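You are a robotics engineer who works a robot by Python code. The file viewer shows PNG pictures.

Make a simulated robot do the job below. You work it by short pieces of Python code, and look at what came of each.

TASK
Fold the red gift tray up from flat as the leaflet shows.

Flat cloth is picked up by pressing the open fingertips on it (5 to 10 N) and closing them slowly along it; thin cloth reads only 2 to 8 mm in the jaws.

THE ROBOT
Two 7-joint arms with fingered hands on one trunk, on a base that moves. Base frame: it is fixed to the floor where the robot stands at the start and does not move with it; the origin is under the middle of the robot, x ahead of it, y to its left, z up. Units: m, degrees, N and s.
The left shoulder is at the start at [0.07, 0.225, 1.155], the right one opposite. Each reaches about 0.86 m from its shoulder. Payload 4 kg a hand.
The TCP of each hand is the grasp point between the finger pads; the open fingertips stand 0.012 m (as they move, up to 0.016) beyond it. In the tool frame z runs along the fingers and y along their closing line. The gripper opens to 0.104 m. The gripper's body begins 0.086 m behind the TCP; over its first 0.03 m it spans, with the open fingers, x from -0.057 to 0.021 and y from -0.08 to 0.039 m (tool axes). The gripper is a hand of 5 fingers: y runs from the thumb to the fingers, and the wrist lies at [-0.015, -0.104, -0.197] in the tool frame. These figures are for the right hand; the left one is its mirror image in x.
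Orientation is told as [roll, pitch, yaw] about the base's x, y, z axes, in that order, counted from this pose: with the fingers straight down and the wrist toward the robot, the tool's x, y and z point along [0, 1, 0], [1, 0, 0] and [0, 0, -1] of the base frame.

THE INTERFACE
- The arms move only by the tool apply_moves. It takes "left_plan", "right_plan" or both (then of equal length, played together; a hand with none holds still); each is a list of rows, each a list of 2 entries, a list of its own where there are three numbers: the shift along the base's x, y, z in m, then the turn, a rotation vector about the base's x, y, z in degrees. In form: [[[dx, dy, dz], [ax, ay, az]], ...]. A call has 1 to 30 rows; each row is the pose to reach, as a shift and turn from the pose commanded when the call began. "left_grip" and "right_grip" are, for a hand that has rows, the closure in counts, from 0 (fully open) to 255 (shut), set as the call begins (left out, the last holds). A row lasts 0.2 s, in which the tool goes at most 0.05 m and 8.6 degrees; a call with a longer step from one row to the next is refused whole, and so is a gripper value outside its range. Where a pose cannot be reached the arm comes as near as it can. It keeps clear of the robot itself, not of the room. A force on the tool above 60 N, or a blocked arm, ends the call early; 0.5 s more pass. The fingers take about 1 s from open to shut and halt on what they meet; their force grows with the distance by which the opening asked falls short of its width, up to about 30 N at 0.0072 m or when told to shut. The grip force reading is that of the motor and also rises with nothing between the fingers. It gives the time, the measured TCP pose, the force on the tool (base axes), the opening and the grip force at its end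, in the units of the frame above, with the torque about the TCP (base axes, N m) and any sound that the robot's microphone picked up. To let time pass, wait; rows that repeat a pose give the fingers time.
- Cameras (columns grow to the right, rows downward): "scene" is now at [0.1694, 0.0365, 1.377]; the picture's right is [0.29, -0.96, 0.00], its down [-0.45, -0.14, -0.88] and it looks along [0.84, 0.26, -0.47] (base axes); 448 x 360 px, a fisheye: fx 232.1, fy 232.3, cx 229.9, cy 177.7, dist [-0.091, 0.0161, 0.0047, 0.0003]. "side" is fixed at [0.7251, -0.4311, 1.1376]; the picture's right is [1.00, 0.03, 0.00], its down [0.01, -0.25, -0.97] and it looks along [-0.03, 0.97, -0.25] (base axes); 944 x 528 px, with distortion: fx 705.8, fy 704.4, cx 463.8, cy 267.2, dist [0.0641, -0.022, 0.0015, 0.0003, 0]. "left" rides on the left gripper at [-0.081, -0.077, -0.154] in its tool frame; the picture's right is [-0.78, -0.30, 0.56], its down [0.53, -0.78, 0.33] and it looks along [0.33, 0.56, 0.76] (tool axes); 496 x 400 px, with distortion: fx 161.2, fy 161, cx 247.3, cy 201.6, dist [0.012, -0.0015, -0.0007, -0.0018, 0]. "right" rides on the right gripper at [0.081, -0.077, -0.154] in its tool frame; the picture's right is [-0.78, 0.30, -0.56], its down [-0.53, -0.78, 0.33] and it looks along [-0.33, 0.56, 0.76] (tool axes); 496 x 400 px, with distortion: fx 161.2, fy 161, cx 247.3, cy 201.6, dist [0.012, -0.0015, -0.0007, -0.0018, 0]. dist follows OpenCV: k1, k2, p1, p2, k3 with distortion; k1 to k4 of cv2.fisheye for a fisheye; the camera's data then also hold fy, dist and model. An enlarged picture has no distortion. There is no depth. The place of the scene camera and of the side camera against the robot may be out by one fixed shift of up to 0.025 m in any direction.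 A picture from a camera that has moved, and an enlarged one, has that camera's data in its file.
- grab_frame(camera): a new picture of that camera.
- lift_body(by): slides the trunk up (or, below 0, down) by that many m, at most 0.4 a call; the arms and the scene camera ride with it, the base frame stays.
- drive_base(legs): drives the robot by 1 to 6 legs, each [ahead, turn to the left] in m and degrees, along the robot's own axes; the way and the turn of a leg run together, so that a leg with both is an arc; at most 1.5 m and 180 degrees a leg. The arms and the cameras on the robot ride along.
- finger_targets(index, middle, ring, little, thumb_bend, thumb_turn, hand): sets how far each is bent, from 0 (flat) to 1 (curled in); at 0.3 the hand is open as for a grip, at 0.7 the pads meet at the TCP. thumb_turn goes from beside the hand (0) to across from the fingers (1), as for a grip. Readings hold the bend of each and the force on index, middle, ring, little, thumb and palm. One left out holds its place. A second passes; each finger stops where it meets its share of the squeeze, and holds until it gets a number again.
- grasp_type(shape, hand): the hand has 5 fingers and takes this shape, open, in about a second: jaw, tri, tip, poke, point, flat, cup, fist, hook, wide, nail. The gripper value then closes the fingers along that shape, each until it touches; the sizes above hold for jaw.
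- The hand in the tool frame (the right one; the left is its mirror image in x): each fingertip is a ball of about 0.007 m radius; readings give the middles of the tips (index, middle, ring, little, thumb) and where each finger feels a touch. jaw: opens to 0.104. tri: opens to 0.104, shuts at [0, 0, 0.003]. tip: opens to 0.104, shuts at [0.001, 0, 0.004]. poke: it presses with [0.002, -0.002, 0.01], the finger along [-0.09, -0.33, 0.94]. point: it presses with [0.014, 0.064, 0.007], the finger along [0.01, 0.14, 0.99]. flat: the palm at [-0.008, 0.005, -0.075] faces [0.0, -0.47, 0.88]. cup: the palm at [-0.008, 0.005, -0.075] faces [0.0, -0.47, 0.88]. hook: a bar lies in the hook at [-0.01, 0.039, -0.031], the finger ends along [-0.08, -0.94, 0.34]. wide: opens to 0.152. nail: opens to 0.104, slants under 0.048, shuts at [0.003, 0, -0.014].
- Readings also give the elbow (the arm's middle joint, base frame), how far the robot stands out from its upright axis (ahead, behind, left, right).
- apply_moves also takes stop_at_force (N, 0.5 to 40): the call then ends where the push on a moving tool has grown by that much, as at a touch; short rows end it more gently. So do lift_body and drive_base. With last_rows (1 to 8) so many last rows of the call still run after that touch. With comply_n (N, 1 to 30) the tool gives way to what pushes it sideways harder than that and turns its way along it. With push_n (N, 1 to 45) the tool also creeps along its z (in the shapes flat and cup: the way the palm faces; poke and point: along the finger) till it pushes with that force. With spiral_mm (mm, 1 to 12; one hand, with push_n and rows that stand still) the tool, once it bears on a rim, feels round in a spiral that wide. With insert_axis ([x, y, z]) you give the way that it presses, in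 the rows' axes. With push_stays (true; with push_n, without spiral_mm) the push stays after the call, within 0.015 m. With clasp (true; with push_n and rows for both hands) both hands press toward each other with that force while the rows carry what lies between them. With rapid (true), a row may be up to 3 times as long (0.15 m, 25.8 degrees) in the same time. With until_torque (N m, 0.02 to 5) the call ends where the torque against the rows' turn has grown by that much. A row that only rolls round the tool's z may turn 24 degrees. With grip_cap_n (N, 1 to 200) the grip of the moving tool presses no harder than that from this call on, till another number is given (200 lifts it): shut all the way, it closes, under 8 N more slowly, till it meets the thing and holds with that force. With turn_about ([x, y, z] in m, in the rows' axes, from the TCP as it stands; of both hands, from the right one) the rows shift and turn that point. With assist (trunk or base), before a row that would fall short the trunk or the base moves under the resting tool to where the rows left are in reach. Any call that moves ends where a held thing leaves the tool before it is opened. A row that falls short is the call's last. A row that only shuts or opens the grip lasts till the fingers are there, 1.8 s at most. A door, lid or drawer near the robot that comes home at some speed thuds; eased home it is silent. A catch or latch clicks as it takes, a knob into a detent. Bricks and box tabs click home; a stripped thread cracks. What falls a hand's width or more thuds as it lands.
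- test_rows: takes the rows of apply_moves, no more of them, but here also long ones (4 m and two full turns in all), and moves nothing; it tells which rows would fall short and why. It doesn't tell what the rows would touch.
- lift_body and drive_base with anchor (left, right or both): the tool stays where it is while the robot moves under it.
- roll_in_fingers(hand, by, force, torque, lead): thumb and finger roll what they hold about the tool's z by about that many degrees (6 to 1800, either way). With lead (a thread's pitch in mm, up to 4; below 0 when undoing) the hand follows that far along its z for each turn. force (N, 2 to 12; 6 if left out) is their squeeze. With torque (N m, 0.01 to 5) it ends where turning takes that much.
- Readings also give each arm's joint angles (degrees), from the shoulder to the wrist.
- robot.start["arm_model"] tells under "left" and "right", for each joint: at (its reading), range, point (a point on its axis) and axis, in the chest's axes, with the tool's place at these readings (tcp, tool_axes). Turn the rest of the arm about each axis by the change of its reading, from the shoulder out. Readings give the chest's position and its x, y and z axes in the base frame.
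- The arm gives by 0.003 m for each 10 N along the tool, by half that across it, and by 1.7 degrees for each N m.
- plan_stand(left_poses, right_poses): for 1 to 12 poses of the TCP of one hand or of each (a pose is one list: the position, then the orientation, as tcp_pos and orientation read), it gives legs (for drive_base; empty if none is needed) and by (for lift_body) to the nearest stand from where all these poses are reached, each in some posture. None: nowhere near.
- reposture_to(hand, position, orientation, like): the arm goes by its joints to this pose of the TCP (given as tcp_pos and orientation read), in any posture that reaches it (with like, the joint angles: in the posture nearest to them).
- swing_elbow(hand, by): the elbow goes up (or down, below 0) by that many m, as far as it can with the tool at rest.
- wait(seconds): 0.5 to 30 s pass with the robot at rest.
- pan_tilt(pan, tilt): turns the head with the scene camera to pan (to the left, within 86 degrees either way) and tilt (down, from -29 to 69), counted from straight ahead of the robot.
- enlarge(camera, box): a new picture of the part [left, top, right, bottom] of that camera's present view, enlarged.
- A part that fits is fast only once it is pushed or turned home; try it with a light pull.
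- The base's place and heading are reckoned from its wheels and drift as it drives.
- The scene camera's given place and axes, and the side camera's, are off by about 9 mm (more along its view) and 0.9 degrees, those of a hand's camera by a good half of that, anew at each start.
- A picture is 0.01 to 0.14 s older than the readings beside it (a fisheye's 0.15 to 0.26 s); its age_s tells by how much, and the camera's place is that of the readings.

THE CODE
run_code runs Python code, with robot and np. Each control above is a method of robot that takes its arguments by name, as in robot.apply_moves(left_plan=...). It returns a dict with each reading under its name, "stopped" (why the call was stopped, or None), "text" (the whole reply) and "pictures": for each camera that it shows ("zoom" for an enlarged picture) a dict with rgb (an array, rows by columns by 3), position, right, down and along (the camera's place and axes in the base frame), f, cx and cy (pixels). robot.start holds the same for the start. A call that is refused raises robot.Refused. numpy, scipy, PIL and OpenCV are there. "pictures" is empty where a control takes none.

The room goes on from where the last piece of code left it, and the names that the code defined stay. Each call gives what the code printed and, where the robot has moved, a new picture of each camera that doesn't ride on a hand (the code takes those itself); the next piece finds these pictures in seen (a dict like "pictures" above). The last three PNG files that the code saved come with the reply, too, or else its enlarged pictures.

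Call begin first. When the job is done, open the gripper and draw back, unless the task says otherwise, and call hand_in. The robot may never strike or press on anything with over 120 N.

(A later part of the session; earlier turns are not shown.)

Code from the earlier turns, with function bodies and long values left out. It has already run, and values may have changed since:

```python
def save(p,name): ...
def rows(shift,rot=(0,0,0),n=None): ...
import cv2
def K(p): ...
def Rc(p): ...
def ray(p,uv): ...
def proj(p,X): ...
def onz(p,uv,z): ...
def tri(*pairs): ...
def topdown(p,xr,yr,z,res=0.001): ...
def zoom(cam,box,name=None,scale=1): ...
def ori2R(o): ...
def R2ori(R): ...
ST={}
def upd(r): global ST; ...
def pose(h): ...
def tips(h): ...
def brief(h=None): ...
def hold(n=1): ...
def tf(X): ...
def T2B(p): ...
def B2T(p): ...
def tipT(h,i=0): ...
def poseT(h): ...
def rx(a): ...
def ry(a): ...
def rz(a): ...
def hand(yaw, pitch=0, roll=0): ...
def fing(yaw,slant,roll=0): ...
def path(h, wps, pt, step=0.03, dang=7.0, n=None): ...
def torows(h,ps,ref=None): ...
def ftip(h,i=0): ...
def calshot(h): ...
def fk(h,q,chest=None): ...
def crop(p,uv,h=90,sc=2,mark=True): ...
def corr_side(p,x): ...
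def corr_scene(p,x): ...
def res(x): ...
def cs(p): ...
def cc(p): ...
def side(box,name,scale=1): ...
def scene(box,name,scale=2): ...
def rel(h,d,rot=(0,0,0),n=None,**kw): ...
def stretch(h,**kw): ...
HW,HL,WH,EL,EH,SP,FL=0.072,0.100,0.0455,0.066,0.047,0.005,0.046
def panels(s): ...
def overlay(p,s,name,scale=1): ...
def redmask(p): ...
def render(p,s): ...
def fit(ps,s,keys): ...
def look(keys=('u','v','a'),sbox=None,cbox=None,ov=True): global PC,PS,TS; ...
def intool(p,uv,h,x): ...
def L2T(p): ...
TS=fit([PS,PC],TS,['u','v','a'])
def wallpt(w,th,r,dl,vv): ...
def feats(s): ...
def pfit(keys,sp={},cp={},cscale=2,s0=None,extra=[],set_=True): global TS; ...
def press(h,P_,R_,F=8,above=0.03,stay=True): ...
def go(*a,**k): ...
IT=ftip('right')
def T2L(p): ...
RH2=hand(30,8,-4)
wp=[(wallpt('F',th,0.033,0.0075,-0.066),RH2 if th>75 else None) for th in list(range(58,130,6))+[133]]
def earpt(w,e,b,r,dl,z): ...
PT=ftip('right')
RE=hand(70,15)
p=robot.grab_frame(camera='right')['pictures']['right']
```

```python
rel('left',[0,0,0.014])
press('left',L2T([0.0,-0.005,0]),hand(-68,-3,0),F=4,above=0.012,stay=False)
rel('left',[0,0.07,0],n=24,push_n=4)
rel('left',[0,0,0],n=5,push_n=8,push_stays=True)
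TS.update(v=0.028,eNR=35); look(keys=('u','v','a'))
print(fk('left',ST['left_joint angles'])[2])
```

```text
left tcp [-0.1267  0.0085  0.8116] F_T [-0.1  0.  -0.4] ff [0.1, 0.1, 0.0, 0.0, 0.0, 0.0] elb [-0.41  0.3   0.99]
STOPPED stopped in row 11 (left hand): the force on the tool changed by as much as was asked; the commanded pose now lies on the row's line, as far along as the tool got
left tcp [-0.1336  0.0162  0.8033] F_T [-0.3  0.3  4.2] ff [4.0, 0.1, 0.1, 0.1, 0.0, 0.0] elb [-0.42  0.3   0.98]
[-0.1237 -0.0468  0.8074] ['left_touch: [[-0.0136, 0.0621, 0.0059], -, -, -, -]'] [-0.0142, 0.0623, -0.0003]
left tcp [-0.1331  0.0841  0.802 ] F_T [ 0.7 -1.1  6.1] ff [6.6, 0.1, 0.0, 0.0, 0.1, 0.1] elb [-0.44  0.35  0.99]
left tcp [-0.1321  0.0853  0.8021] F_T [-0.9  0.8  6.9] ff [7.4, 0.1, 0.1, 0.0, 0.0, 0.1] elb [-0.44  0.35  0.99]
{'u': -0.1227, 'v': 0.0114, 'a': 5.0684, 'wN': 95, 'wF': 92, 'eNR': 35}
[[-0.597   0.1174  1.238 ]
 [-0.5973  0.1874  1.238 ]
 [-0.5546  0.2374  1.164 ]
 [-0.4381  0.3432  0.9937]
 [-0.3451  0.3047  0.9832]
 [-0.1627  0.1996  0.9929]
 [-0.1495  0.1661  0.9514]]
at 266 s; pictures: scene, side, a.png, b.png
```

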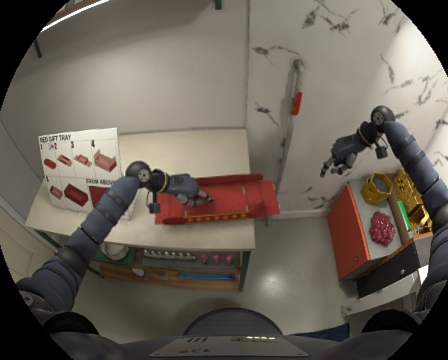

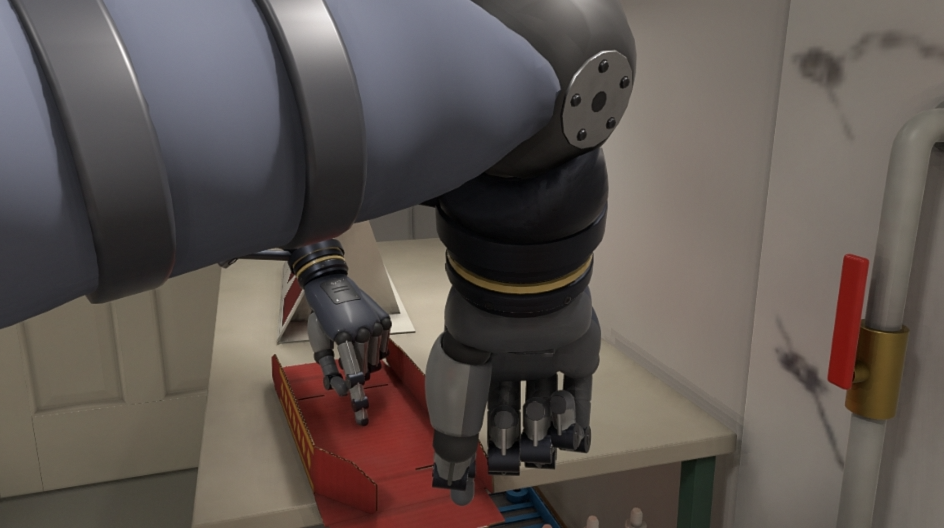

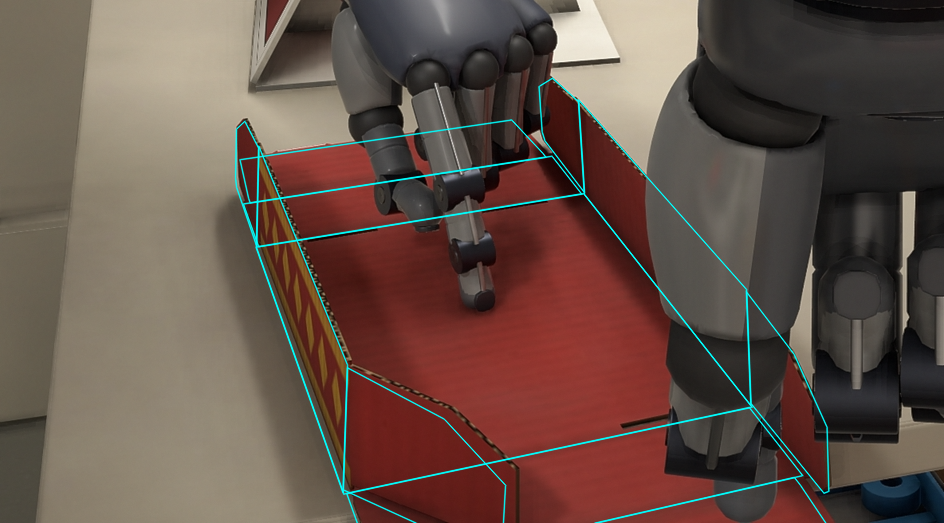

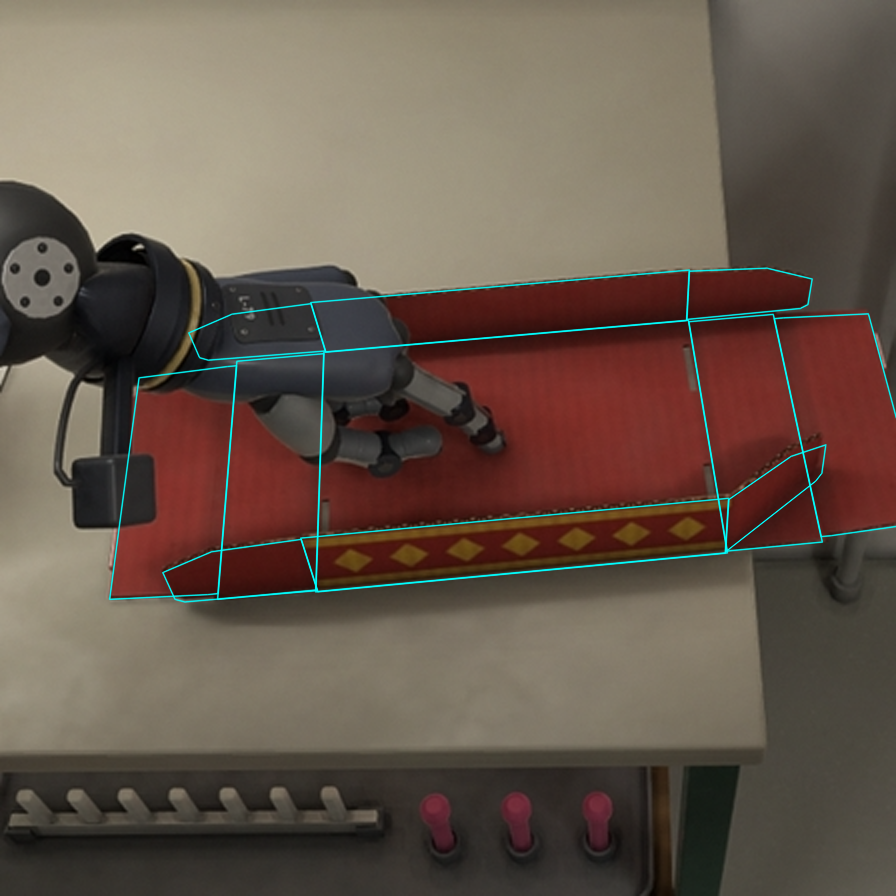

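```python
RE=hand(70,22)
def ear_arc(h,w,e,b0,b1,r=0.05,z=0.023,dl=0.0095,F=4):
    bs=list(np.arange(b0,b1,8))+[b1]
    go(h,[(earpt(w,e,b,r,dl,z),None) for b in bs],pt=ftip(h),step=0.004,stop_at_force=F)
    print(T2L(tipT(h)))
go('right',[(earpt('N','R',20,0.05,0.012,0.085),RE),(earpt('N','R',20,0.05,0.012,0.023),RE)],pt=PT)
ear_arc('right','N','R',28,70)
ear_arc('right','N','R',78,100)
TS['eNR']=100; look(keys=None)
```

```text
right pt [-0.1755 -0.1429  0.8242] F_T [0.4 0.5 0.4] ff [0.0, 0.0, 0.0, 0.0, 0.0, 0.0] elb [-0.39 -0.45  1.06] q [47, 38, -60, 97, 63, -79, -21]
right pt [-0.1381 -0.1154  0.8237] F_T [-0.6 -0.6 -0.6] ff [0.4, 0.1, 0.0, 0.0, 0.0, 0.0] elb [-0.36 -0.42  1.06] q [50, 31, -60, 87, 62, -79, -23]
[-0.0265 -0.125   0.0222]
right pt [-0.1331 -0.0896  0.8252] F_T [ 0.3  0.2 -0.7] ff [0.3, 0.0, 0.0, 0.0, 0.0, 0.0] elb [-0.35 -0.4   1.06] q [52, 27, -62, 85, 62, -79, -21]
[-0.0196 -0.1013  0.0227]
{'u': -0.1227, 'v': 0.0114, 'a': 5.0684, 'wN': 95, 'wF': 92, 'eNR': 100}
at 274 s; pictures: scene, side, a.png, b.png
```

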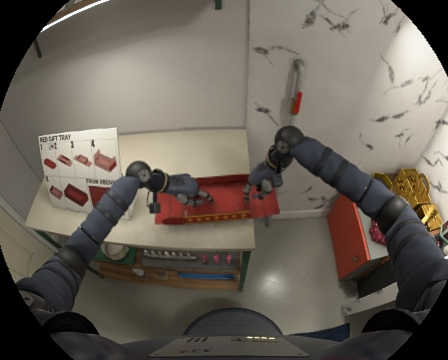

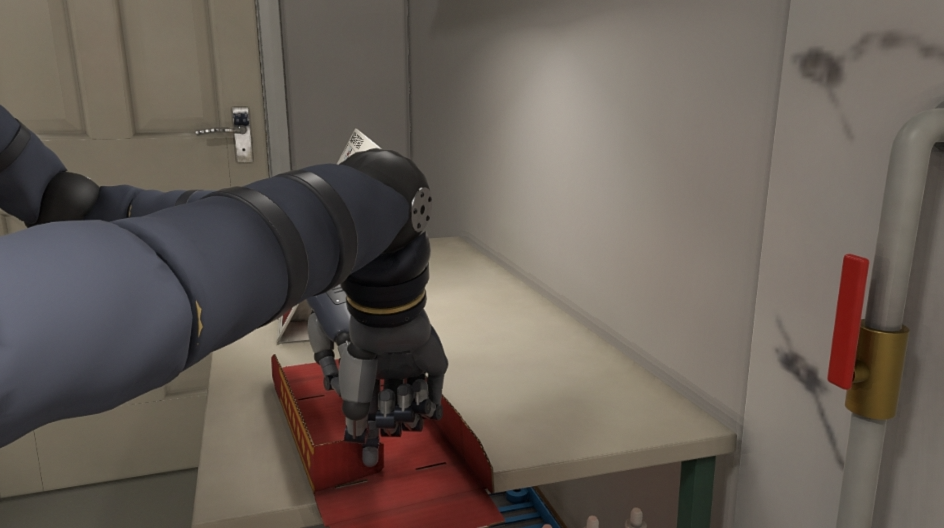

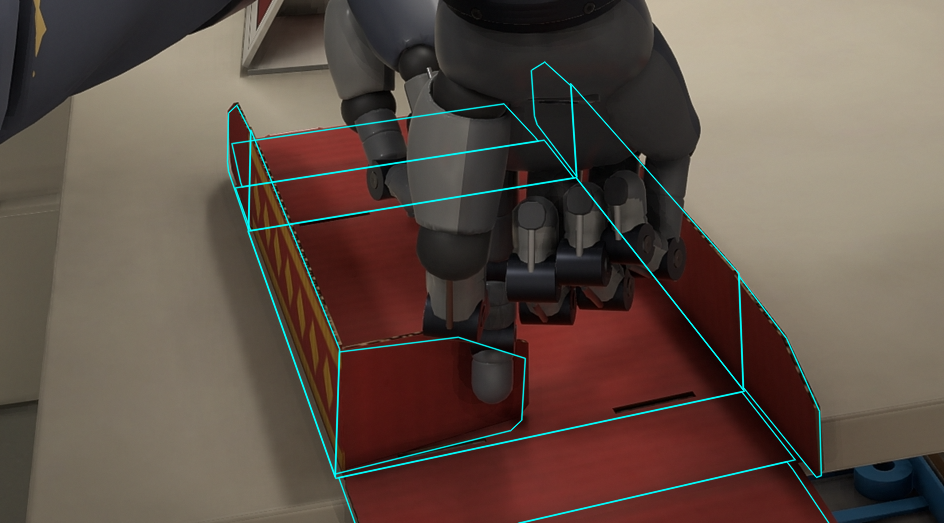

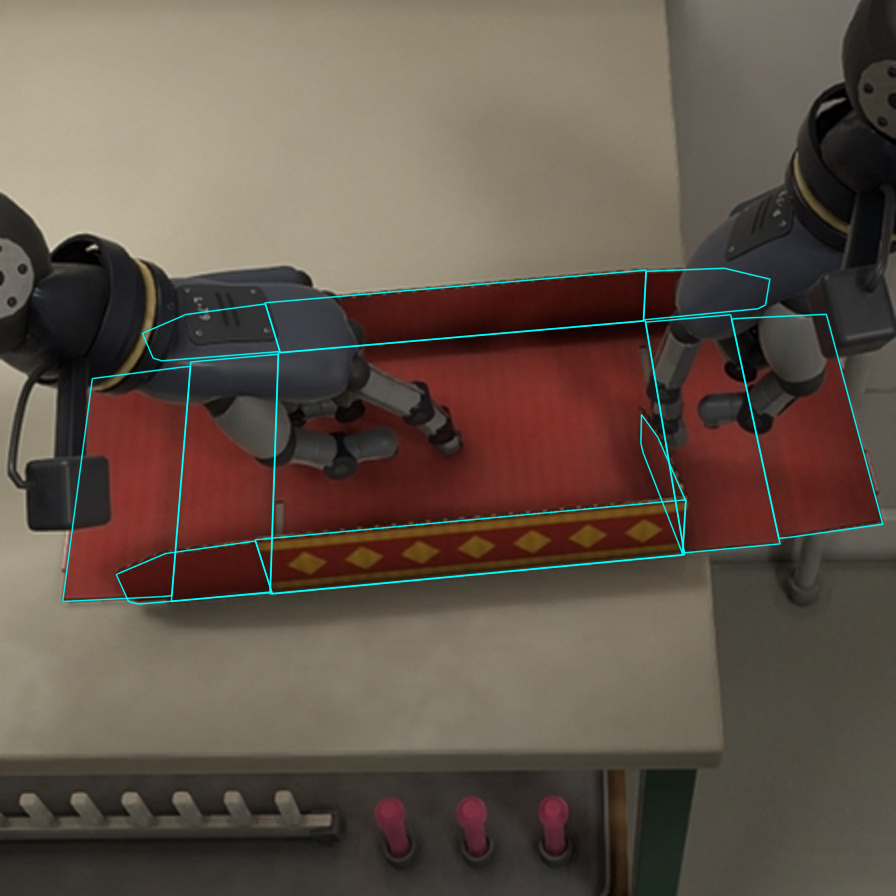

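```python
ear_arc('right','N','R',106,122,r=0.048)
upd(robot.wait(seconds=1))
go('right',[(earpt('N','R',b,0.05,0.011,0.024),None) for b in (105,85,65)]+[(earpt('N','R',65,0.05,0.012,0.085),None),(earpt('F','R',-8,0.05,0.012,0.085),None)],pt=PT,step=0.015)
TS['eNR']=85; look(keys=None)
```

```text
right pt [-0.1399 -0.0727  0.8251] F_T [ 0.1  0.2 -0.2] ff [0.5, 0.0, 0.0, 0.1, 0.0, 0.0] elb [-0.35 -0.39  1.06] q [52, 26, -63, 86, 61, -80, -18]
[-0.0236 -0.0813  0.0246]
right pt [-0.0219 -0.1269  0.8857] F_T [-0.1 -0.1 -0.1] ff [0.1, 0.1, 0.1, 0.1, 0.0, 0.0] elb [-0.3  -0.35  1.11] q [65, 18, -58, 55, 68, -83, -40]
{'u': -0.1227, 'v': 0.0114, 'a': 5.0684, 'wN': 95, 'wF': 92, 'eNR': 85}
at 281 s; pictures: scene, side, a.png, b.png
```

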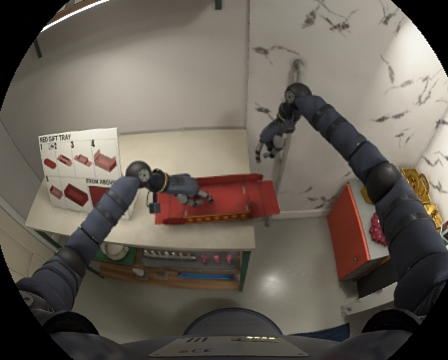

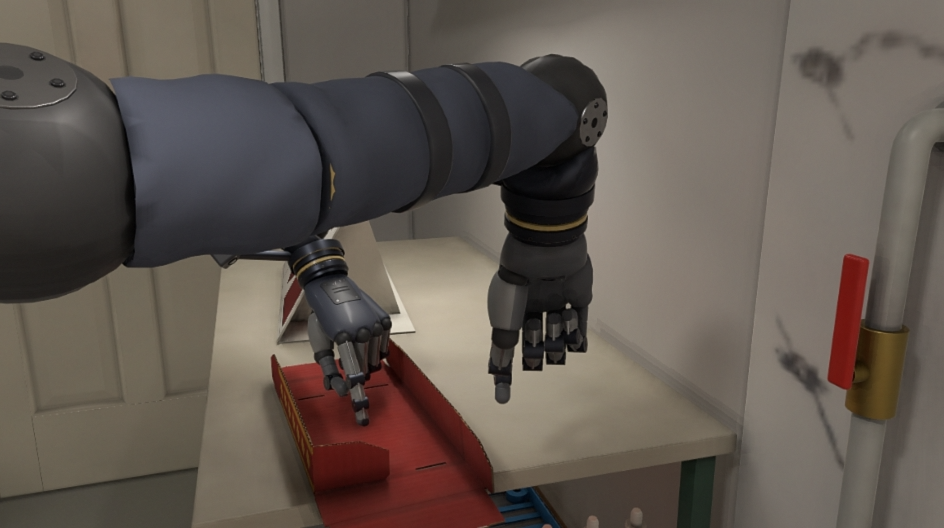

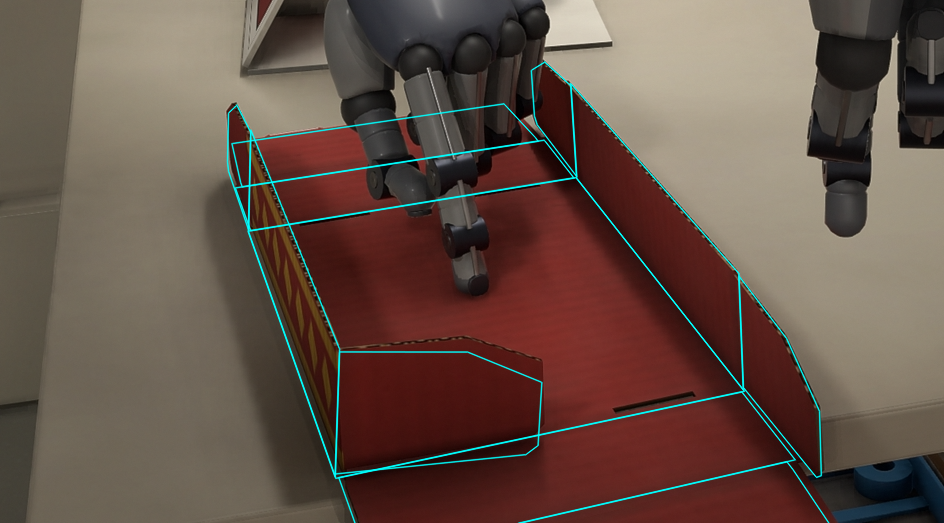

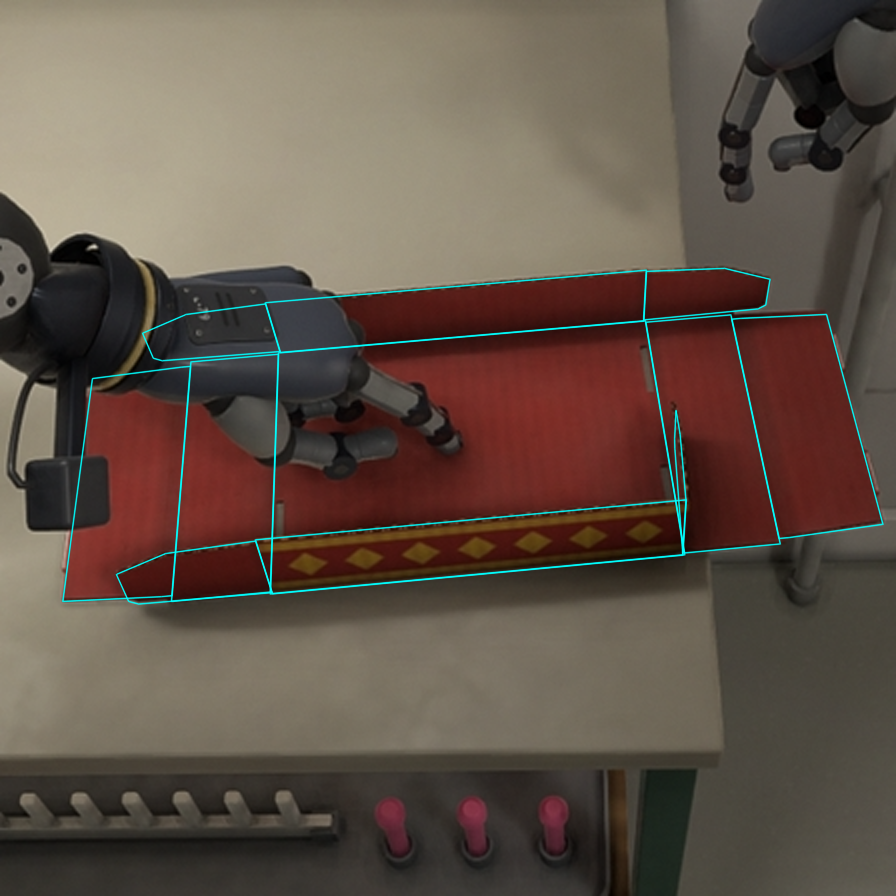

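```python
go('right',[(earpt('F','R',-8,0.05,0.012,0.023),None)],pt=PT,step=0.015)
ear_arc('right','F','R',0,64)
ear_arc('right','F','R',72,122,r=0.048)
upd(robot.wait(seconds=1))
go('right',[(earpt('F','R',b,0.048,0.011,0.024),None) for b in (105,85,65)]+[(earpt('F','R',65,0.05,0.012,0.095),None),(L2T([0.0,-0.2,0.13]),hand(50,10))],pt=PT,step=0.015)
TS['eFR']=85; look(keys=None)
```

```text
right pt [-0.0194 -0.1263  0.824 ] F_T [-0.6  0.8 -0.7] ff [0.0, 0.0, 0.1, 0.1, 0.0, 0.0] elb [-0.31 -0.34  1.09] q [61, 15, -59, 48, 66, -76, -45]
right pt [-0.08   -0.1164  0.8258] F_T [ 0.3  0.3 -0.6] ff [0.5, 0.0, 0.0, 0.1, 0.1, 0.0] elb [-0.34 -0.38  1.07] q [55, 24, -61, 71, 64, -78, -31]
[ 0.0313 -0.131   0.0243]
right pt [-0.0916 -0.0678  0.8255] F_T [ 1.2 -0.9  0.5] ff [0.3, 0.0, 0.0, 0.1, 0.0, 0.0] elb [-0.33 -0.36  1.07] q [55, 20, -62, 72, 62, -78, -26]
[ 0.024  -0.0817  0.024 ]
right pt [-0.1051 -0.1849  0.9307] F_T [-0.1  0.3 -0.8] ff [0.0, 0.0, 0.0, 0.0, 0.1, 0.0] elb [-0.4  -0.49  1.09] q [49, 47, -48, 101, 68, -76, -9]
{'u': -0.1227, 'v': 0.0114, 'a': 5.0684, 'wN': 95, 'wF': 92, 'eNR': 85, 'eFR': 85}
at 296 s; pictures: scene, side, a.png, b.png
```

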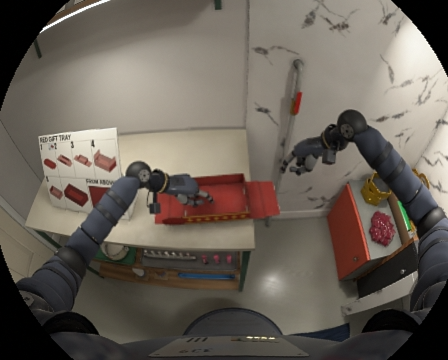

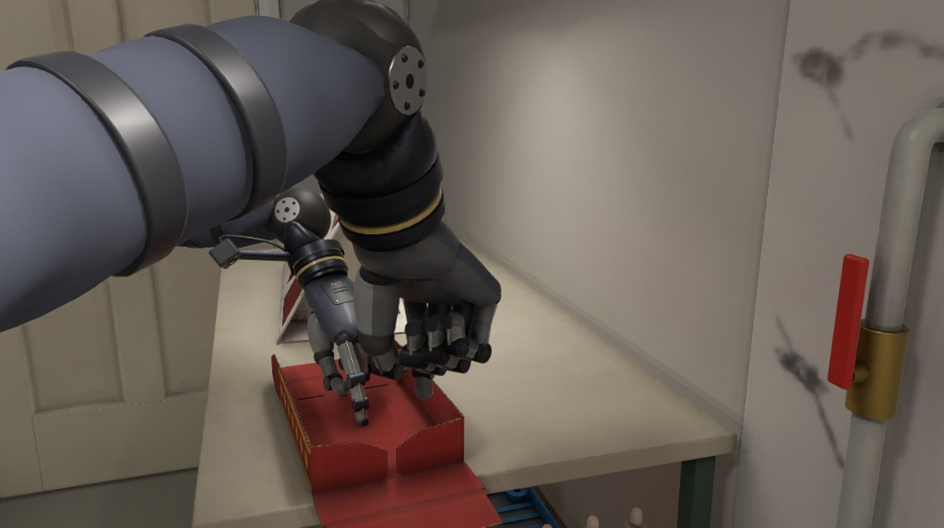

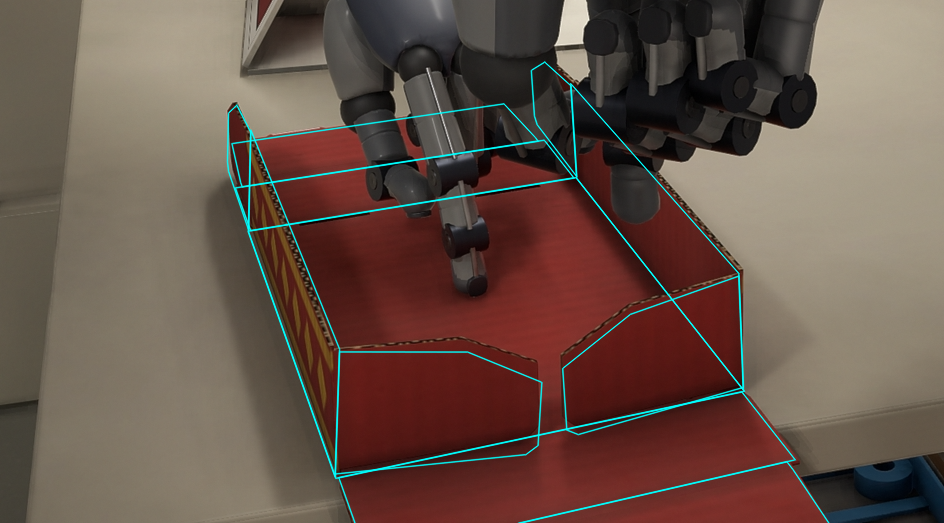

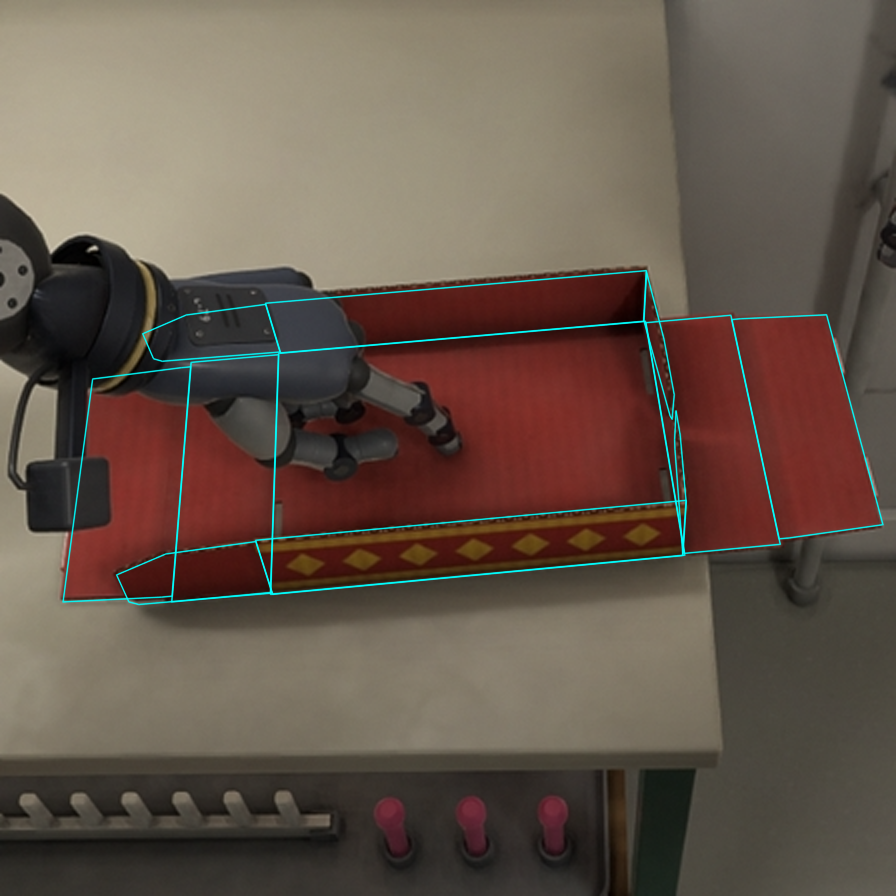

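```python
TS.update(wN=91,wF=90)
rel('left',[0,0,0],n=3,push_n=4)
rel('left',[0,-0.026,0],n=10,push_n=4)
TS['v']-=0.024
rel('left',[0,0,0.07])
go('left',[(L2T([-0.09,0.15,0.10]),hand(-20,22))])
look(keys=('u','v','a'))
go('right',[(L2T([-0.01,-0.02,0.11]),hand(75,8))])
press('right',L2T([-0.01,-0.02,0]),hand(75,8),F=7,above=0.04)
```

```text
left tcp [-0.1331  0.0857  0.8032] F_T [ 0.1 -1.9  4.2] ff [4.7, 0.0, 0.0, 0.0, 0.0, 0.0] elb [-0.44  0.34  0.99]
left tcp [-0.1337  0.0607  0.803 ] F_T [-0.5 -0.2  2.2] ff [2.3, 0.0, 0.0, 0.1, 0.0, 0.1] elb [-0.43  0.33  0.99]
left tcp [-0.1333  0.0605  0.8743] F_T [-0.2 -0.  -0.4] ff [0.0, 0.0, 0.1, 0.0, 0.1, 0.0] elb [-0.42  0.34  1.01]
left pt [-0.2257  0.1278  0.9013] F_T [0.  0.3 0.3] ff [0.1, 0.0, 0.0, 0.0, 0.0, 0.0] elb [-0.47  0.41  1.03] q [27, 43, -34, 127, 48, -102, 32]
{'u': -0.1225, 'v': -0.0016, 'a': 4.5013, 'wN': 91, 'wF': 90, 'eNR': 85, 'eFR': 85}
right pt [-0.131  -0.0218  0.9112] F_T [-0.2  0.2  0.1] ff [0.0, 0.0, 0.0, 0.0, 0.0, 0.1] elb [-0.34 -0.39  1.07] q [54, 26, -56, 90, 68, -77, -23]
STOPPED stopped in row 10 (right hand): the force on the tool changed by as much as was asked; the commanded pose now lies on the row's line, as far along as the tool got
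right tcp [-0.1314 -0.0871  0.8155] F_T [-1.4 -1.7  6.6] ff [7.1, 0.2, 0.1, 0.0, 0.1, 0.0] elb [-0.36 -0.38  1.03]
[-0.1286 -0.0238  0.8077] ['right_touch: [[0.0123, 0.0684, 0.0048], -, -, -, -]'] [0.0137, 0.0624, 0.0001]
at 309 s; pictures: scene, side, a.png, b.png
```

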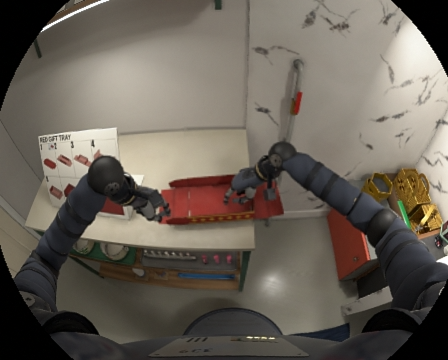

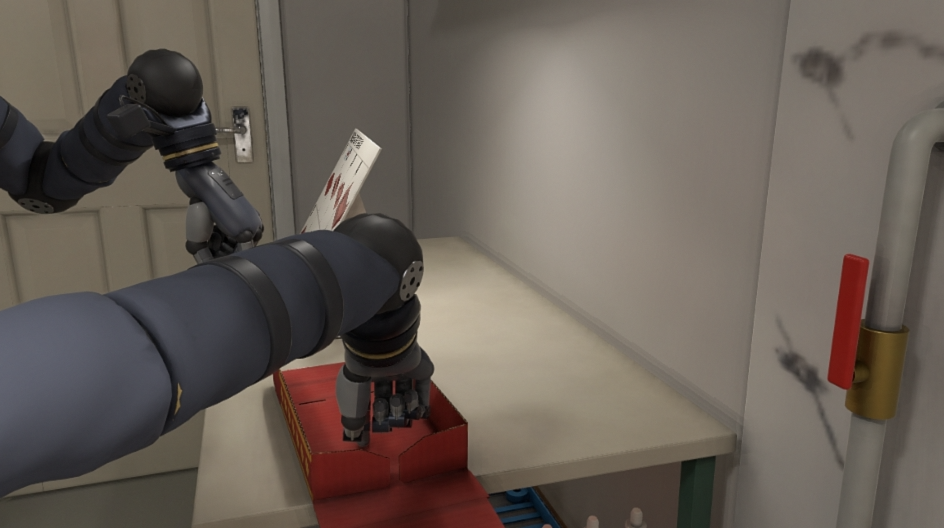

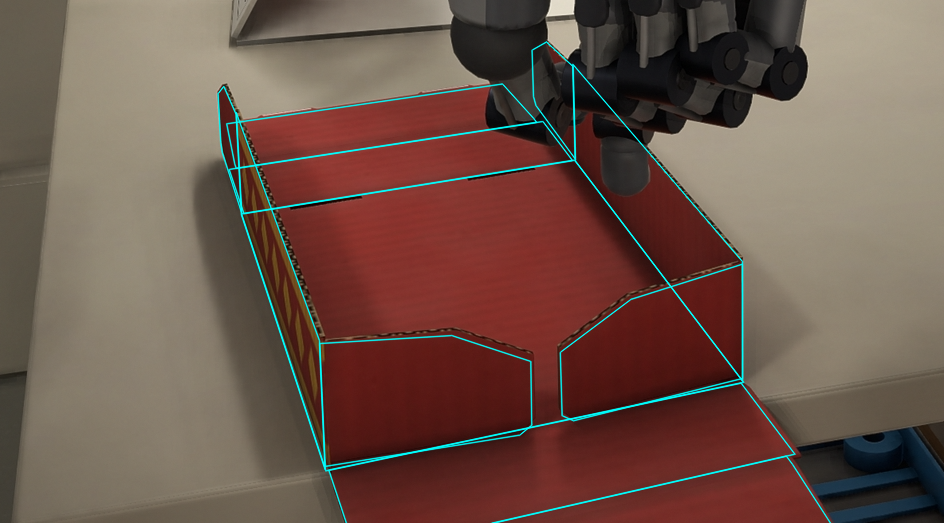

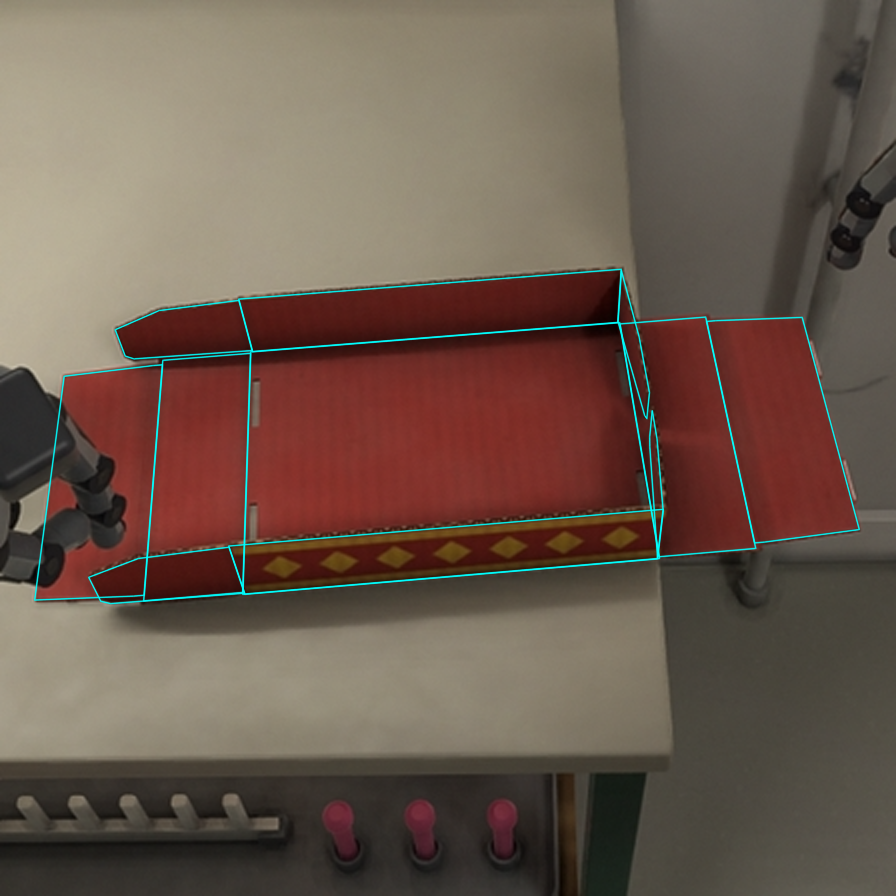

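```python
look(keys=('u','v','a'),ov=False)
PL=ftip('left'); LE=hand(-25,22)
go('left',[(earpt('N','L',-8,0.05,0.013,0.085),LE),(earpt('N','L',-8,0.05,0.013,0.023),LE)],pt=PL,step=0.015)
ear_arc('left','N','L',0,64)
ear_arc('left','N','L',72,122,r=0.048)
upd(robot.wait(seconds=1))
go('left',[(earpt('N','L',b,0.048,0.011,0.024),None) for b in (105,85,65)]+[(earpt('N','L',65,0.05,0.012,0.085),None),(earpt('F','L',-8,0.05,0.012,0.085),hand(-10,22))],pt=PL,step=0.015)
print(fk('left',ST['left_joint angles'])[2][3:])
TS['eNL']=85; look(keys=None)
```

```text
{'u': -0.1224, 'v': -0.0013, 'a': 4.4876, 'wN': 91, 'wF': 90, 'eNR': 85, 'eFR': 85}
left pt [-0.2246  0.1393  0.8241] F_T [-0.3 -0.3  0.2] ff [0.0, 0.0, 0.1, 0.0, 0.0, 0.0] elb [-0.5   0.42  1.02] q [19, 45, -37, 120, 43, -88, 22]
left pt [-0.1623  0.126   0.8249] F_T [0.6 0.2 0.1] ff [0.4, 0.0, 0.0, 0.0, 0.1, 0.0] elb [-0.45  0.38  1.01] q [28, 38, -39, 108, 43, -89, 17]
[-0.0307  0.1313  0.0232]
left pt [-0.1534  0.0779  0.8242] F_T [ 0.2 -0.1 -0.6] ff [0.3, 0.0, 0.1, 0.1, 0.1, 0.0] elb [-0.43  0.35  1.  ] q [32, 31, -43, 105, 39, -92, 21]
[-0.0247  0.0804  0.0234]
left pt [-0.0448  0.1507  0.8875] F_T [0.3 0.4 0.6] ff [0.0, 0.0, 0.0, 0.0, 0.0, 0.0] elb [-0.37  0.34  1.04] q [45, 29, -37, 87, 43, -95, 21]
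[[-0.378   0.341   1.0424]
 [-0.2872  0.3013  1.063 ]
 [-0.1192  0.1952  1.1332]
 [-0.1055  0.1923  1.0801]]
{'u': -0.1224, 'v': -0.0013, 'a': 4.4876, 'wN': 91, 'wF': 90, 'eNR': 85, 'eFR': 85, 'eNL': 85}
at 325 s; pictures: scene, side, a.png, b.png
```

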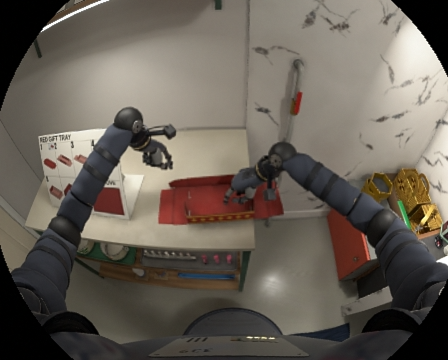

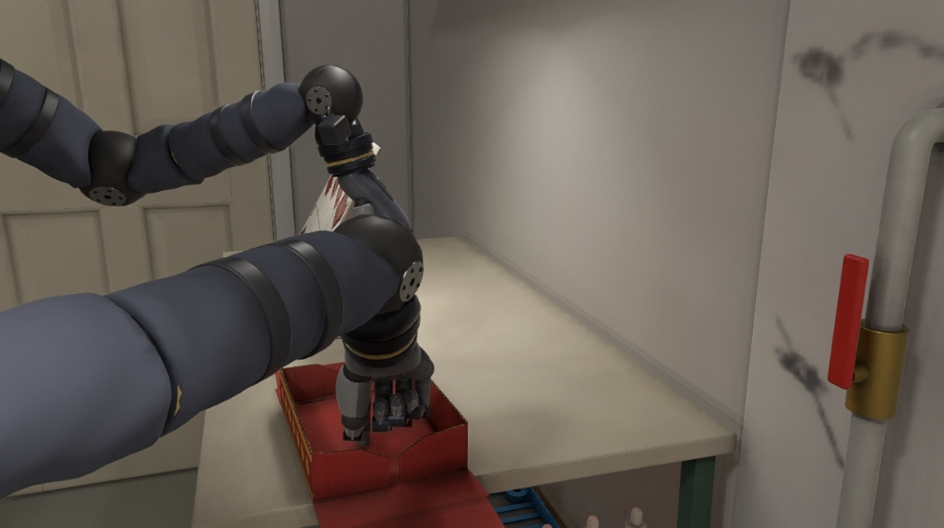

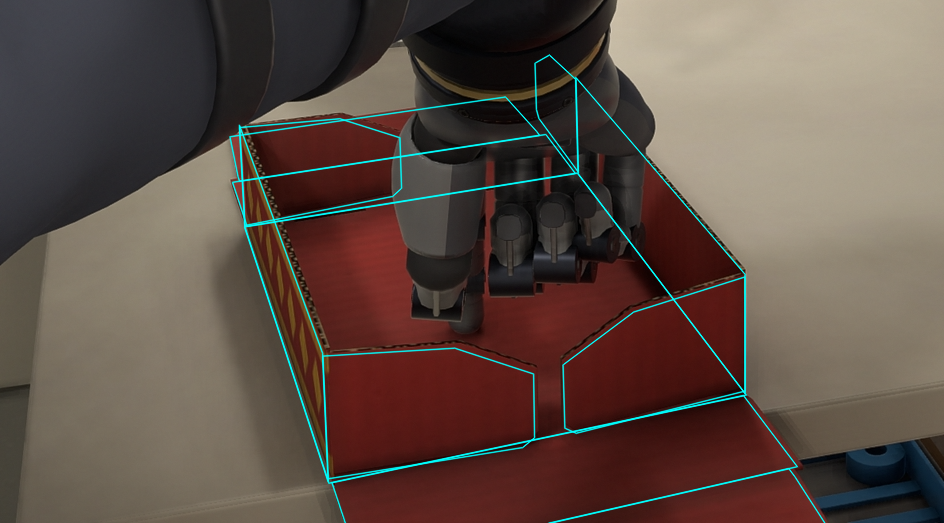

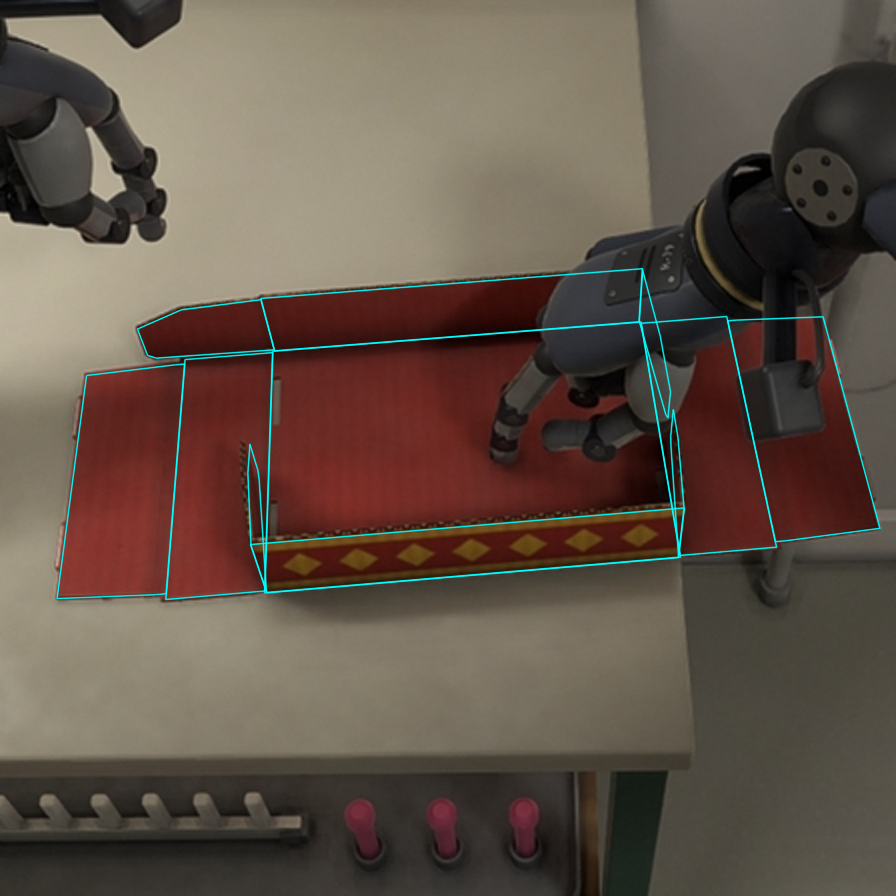

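```python
TS['eNL']=82
go('left',[(earpt('F','L',-8,0.05,0.012,0.024),None)],pt=PL,step=0.015)
ear_arc('left','F','L',0,64,z=0.024,dl=0.008)
ear_arc('left','F','L',72,123,r=0.048,z=0.024)
upd(robot.wait(seconds=1))
go('left',[(earpt('F','L',b,0.048,0.011,0.025),None) for b in (105,85,65)]+[(earpt('F','L',65,0.05,0.012,0.095),None),(L2T([-0.12,0.16,0.12]),hand(-30,10))],pt=PL,step=0.015)
TS['eFL']=85; look(keys=None)
```

```text
left pt [-0.044   0.152   0.8249] F_T [-0.2 -0.2 -0.4] ff [0.0, 0.0, 0.0, 0.0, 0.1, 0.1] elb [-0.39  0.34  1.02] q [40, 28, -38, 82, 40, -87, 19]
left pt [-0.1036  0.129   0.8261] F_T [-0.5 -0.5 -0.6] ff [0.3, 0.0, 0.0, 0.1, 0.1, 0.0] elb [-0.42  0.35  1.01] q [33, 31, -38, 97, 38, -91, 27]
[0.0285 0.1293 0.0242]
left pt [-0.103   0.0814  0.8248] F_T [-0.7  0.4  0.4] ff [0.4, 0.1, 0.0, 0.1, 0.0, 0.0] elb [-0.41  0.32  1.  ] q [35, 25, -42, 96, 34, -93, 31]
[0.026  0.082  0.0231]
left pt [-0.2544  0.1475  0.9207] F_T [-1.1  0.4  0.1] ff [0.0, 0.1, 0.0, 0.0, 0.0, 0.1] elb [-0.55  0.47  1.06] q [9, 59, -22, 138, 50, -80, 22]
{'u': -0.1224, 'v': -0.0013, 'a': 4.4876, 'wN': 91, 'wF': 90, 'eNR': 85, 'eFR': 85, 'eNL': 82, 'eFL': 85}
at 340 s; pictures: scene, side, a.png, b.png
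```

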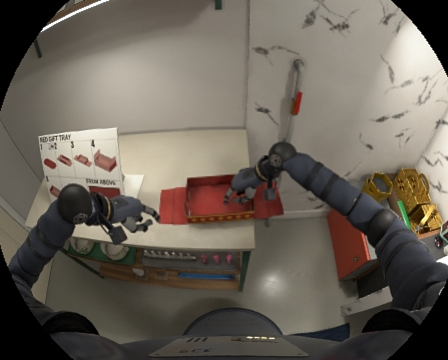

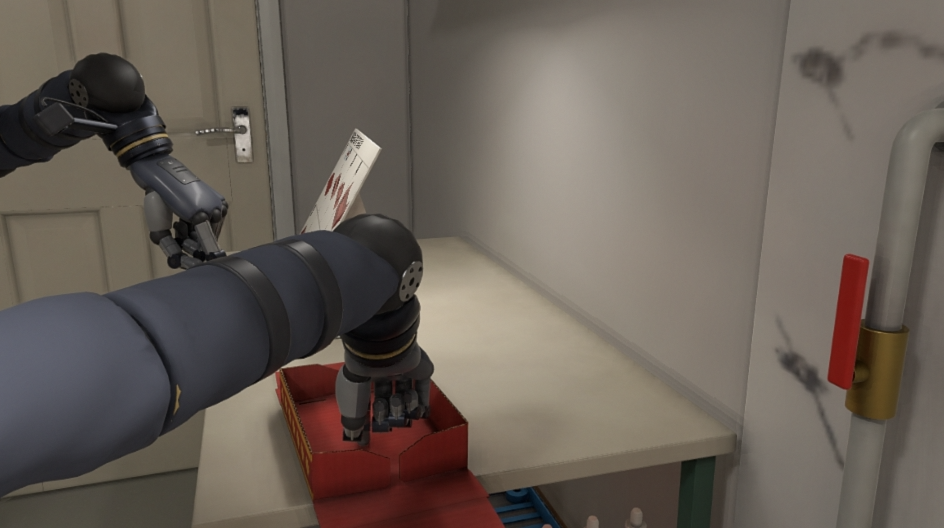

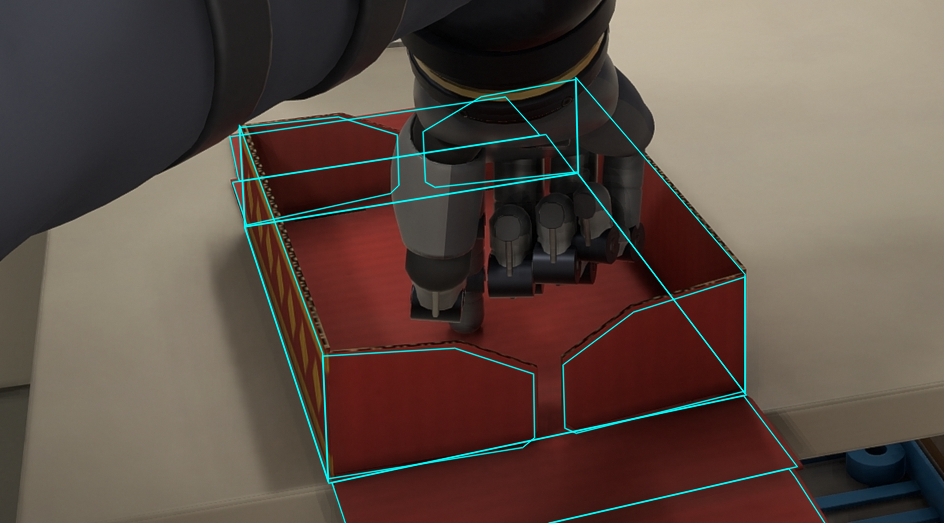

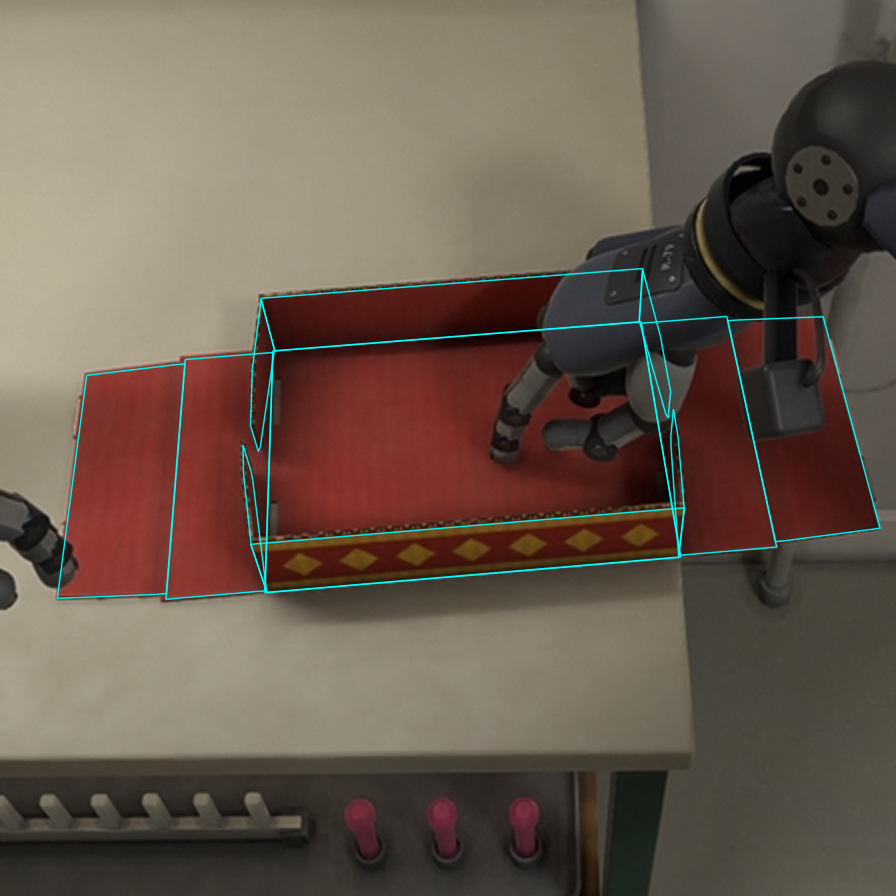

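```python
rel('right',[0,0,0.09])
go('right',[(L2T([0.0,-0.25,0.10]),hand(80,0))])
go('left',[(L2T([-0.01,0.0,0.10]),hand(-72,8))])
press('left',L2T([-0.01,0.0,0]),hand(-72,8),F=9,above=0.04)
upd(robot.grasp_type(shape='flat',hand='right')); upd(robot.wait(seconds=1.2)); MT=ftip('right',1); print(ST['right_fingertips'])
look(keys=('u','v','a'),ov=False)
def endpt(e,th,r,dl,uu=0.0):
    sv=1 if e=='L' else -1; t=np.radians(th)
    return L2T([uu,sv*(HL+r*np.cos(t)+dl*np.sin(t)),r*np.sin(t)-dl*np.cos(t)])
RF=hand(TS['a']+78,-12)
go('right',[(L2T([0,-0.235,0.05]),RF),(L2T([0,-0.235,-0.035]),RF),(L2T([0,-0.143,-0.04]),RF)],pt=MT,test=True)
```

```text
right tcp [-0.133  -0.0879  0.9003] F_T [ 0.1 -0.1 -0.5] ff [0.0, 0.1, 0.0, 0.0, 0.0, 0.1] elb [-0.35 -0.39  1.06]
right pt [-0.1026 -0.2499  0.9036] F_T [ 0.3 -0.2 -0.6] ff [0.0, 0.0, 0.0, 0.0, 0.1, 0.1] elb [-0.41 -0.49  1.09] q [48, 46, -44, 74, 93, -77, -66]
left pt [-0.1329  0.0005  0.9042] F_T [ 0.2 -0.4 -0.1] ff [0.0, 0.0, 0.0, 0.0, 0.0, 0.0] elb [-0.38  0.33  1.03] q [44, 27, -43, 93, 63, -83, -28]
STOPPED stopped in row 9 (left hand): the force on the tool changed by as much as was asked; the commanded pose now lies on the row's line, as far along as the tool got
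left tcp [-0.137   0.0595  0.8152] F_T [-1.3  2.8  8.9] ff [8.8, 0.1, 0.1, 0.0, 0.0, 0.0] elb [-0.4   0.32  1.  ]
[-0.1305 -0.0035  0.8078] ['left_touch: [[-0.013, 0.0689, 0.0049], -, -, -, -]'] [-0.0135, 0.0623, -0.0003]
[[0.0124, 0.0956, -0.0236], [-0.0113, 0.1055, -0.0187], [-0.033, 0.0984, -0.0241], [-0.0547, 0.0766, -0.0378], [0.0405, 0.0571, -0.0462]]
{'u': -0.1231, 'v': -0.0017, 'a': 4.2531, 'wN': 91, 'wF': 90, 'eNR': 85, 'eFR': 85, 'eNL': 82, 'eFL': 85}
TEST every row is in reach
at 352 s; pictures: scene, side, a.png, b.png
```

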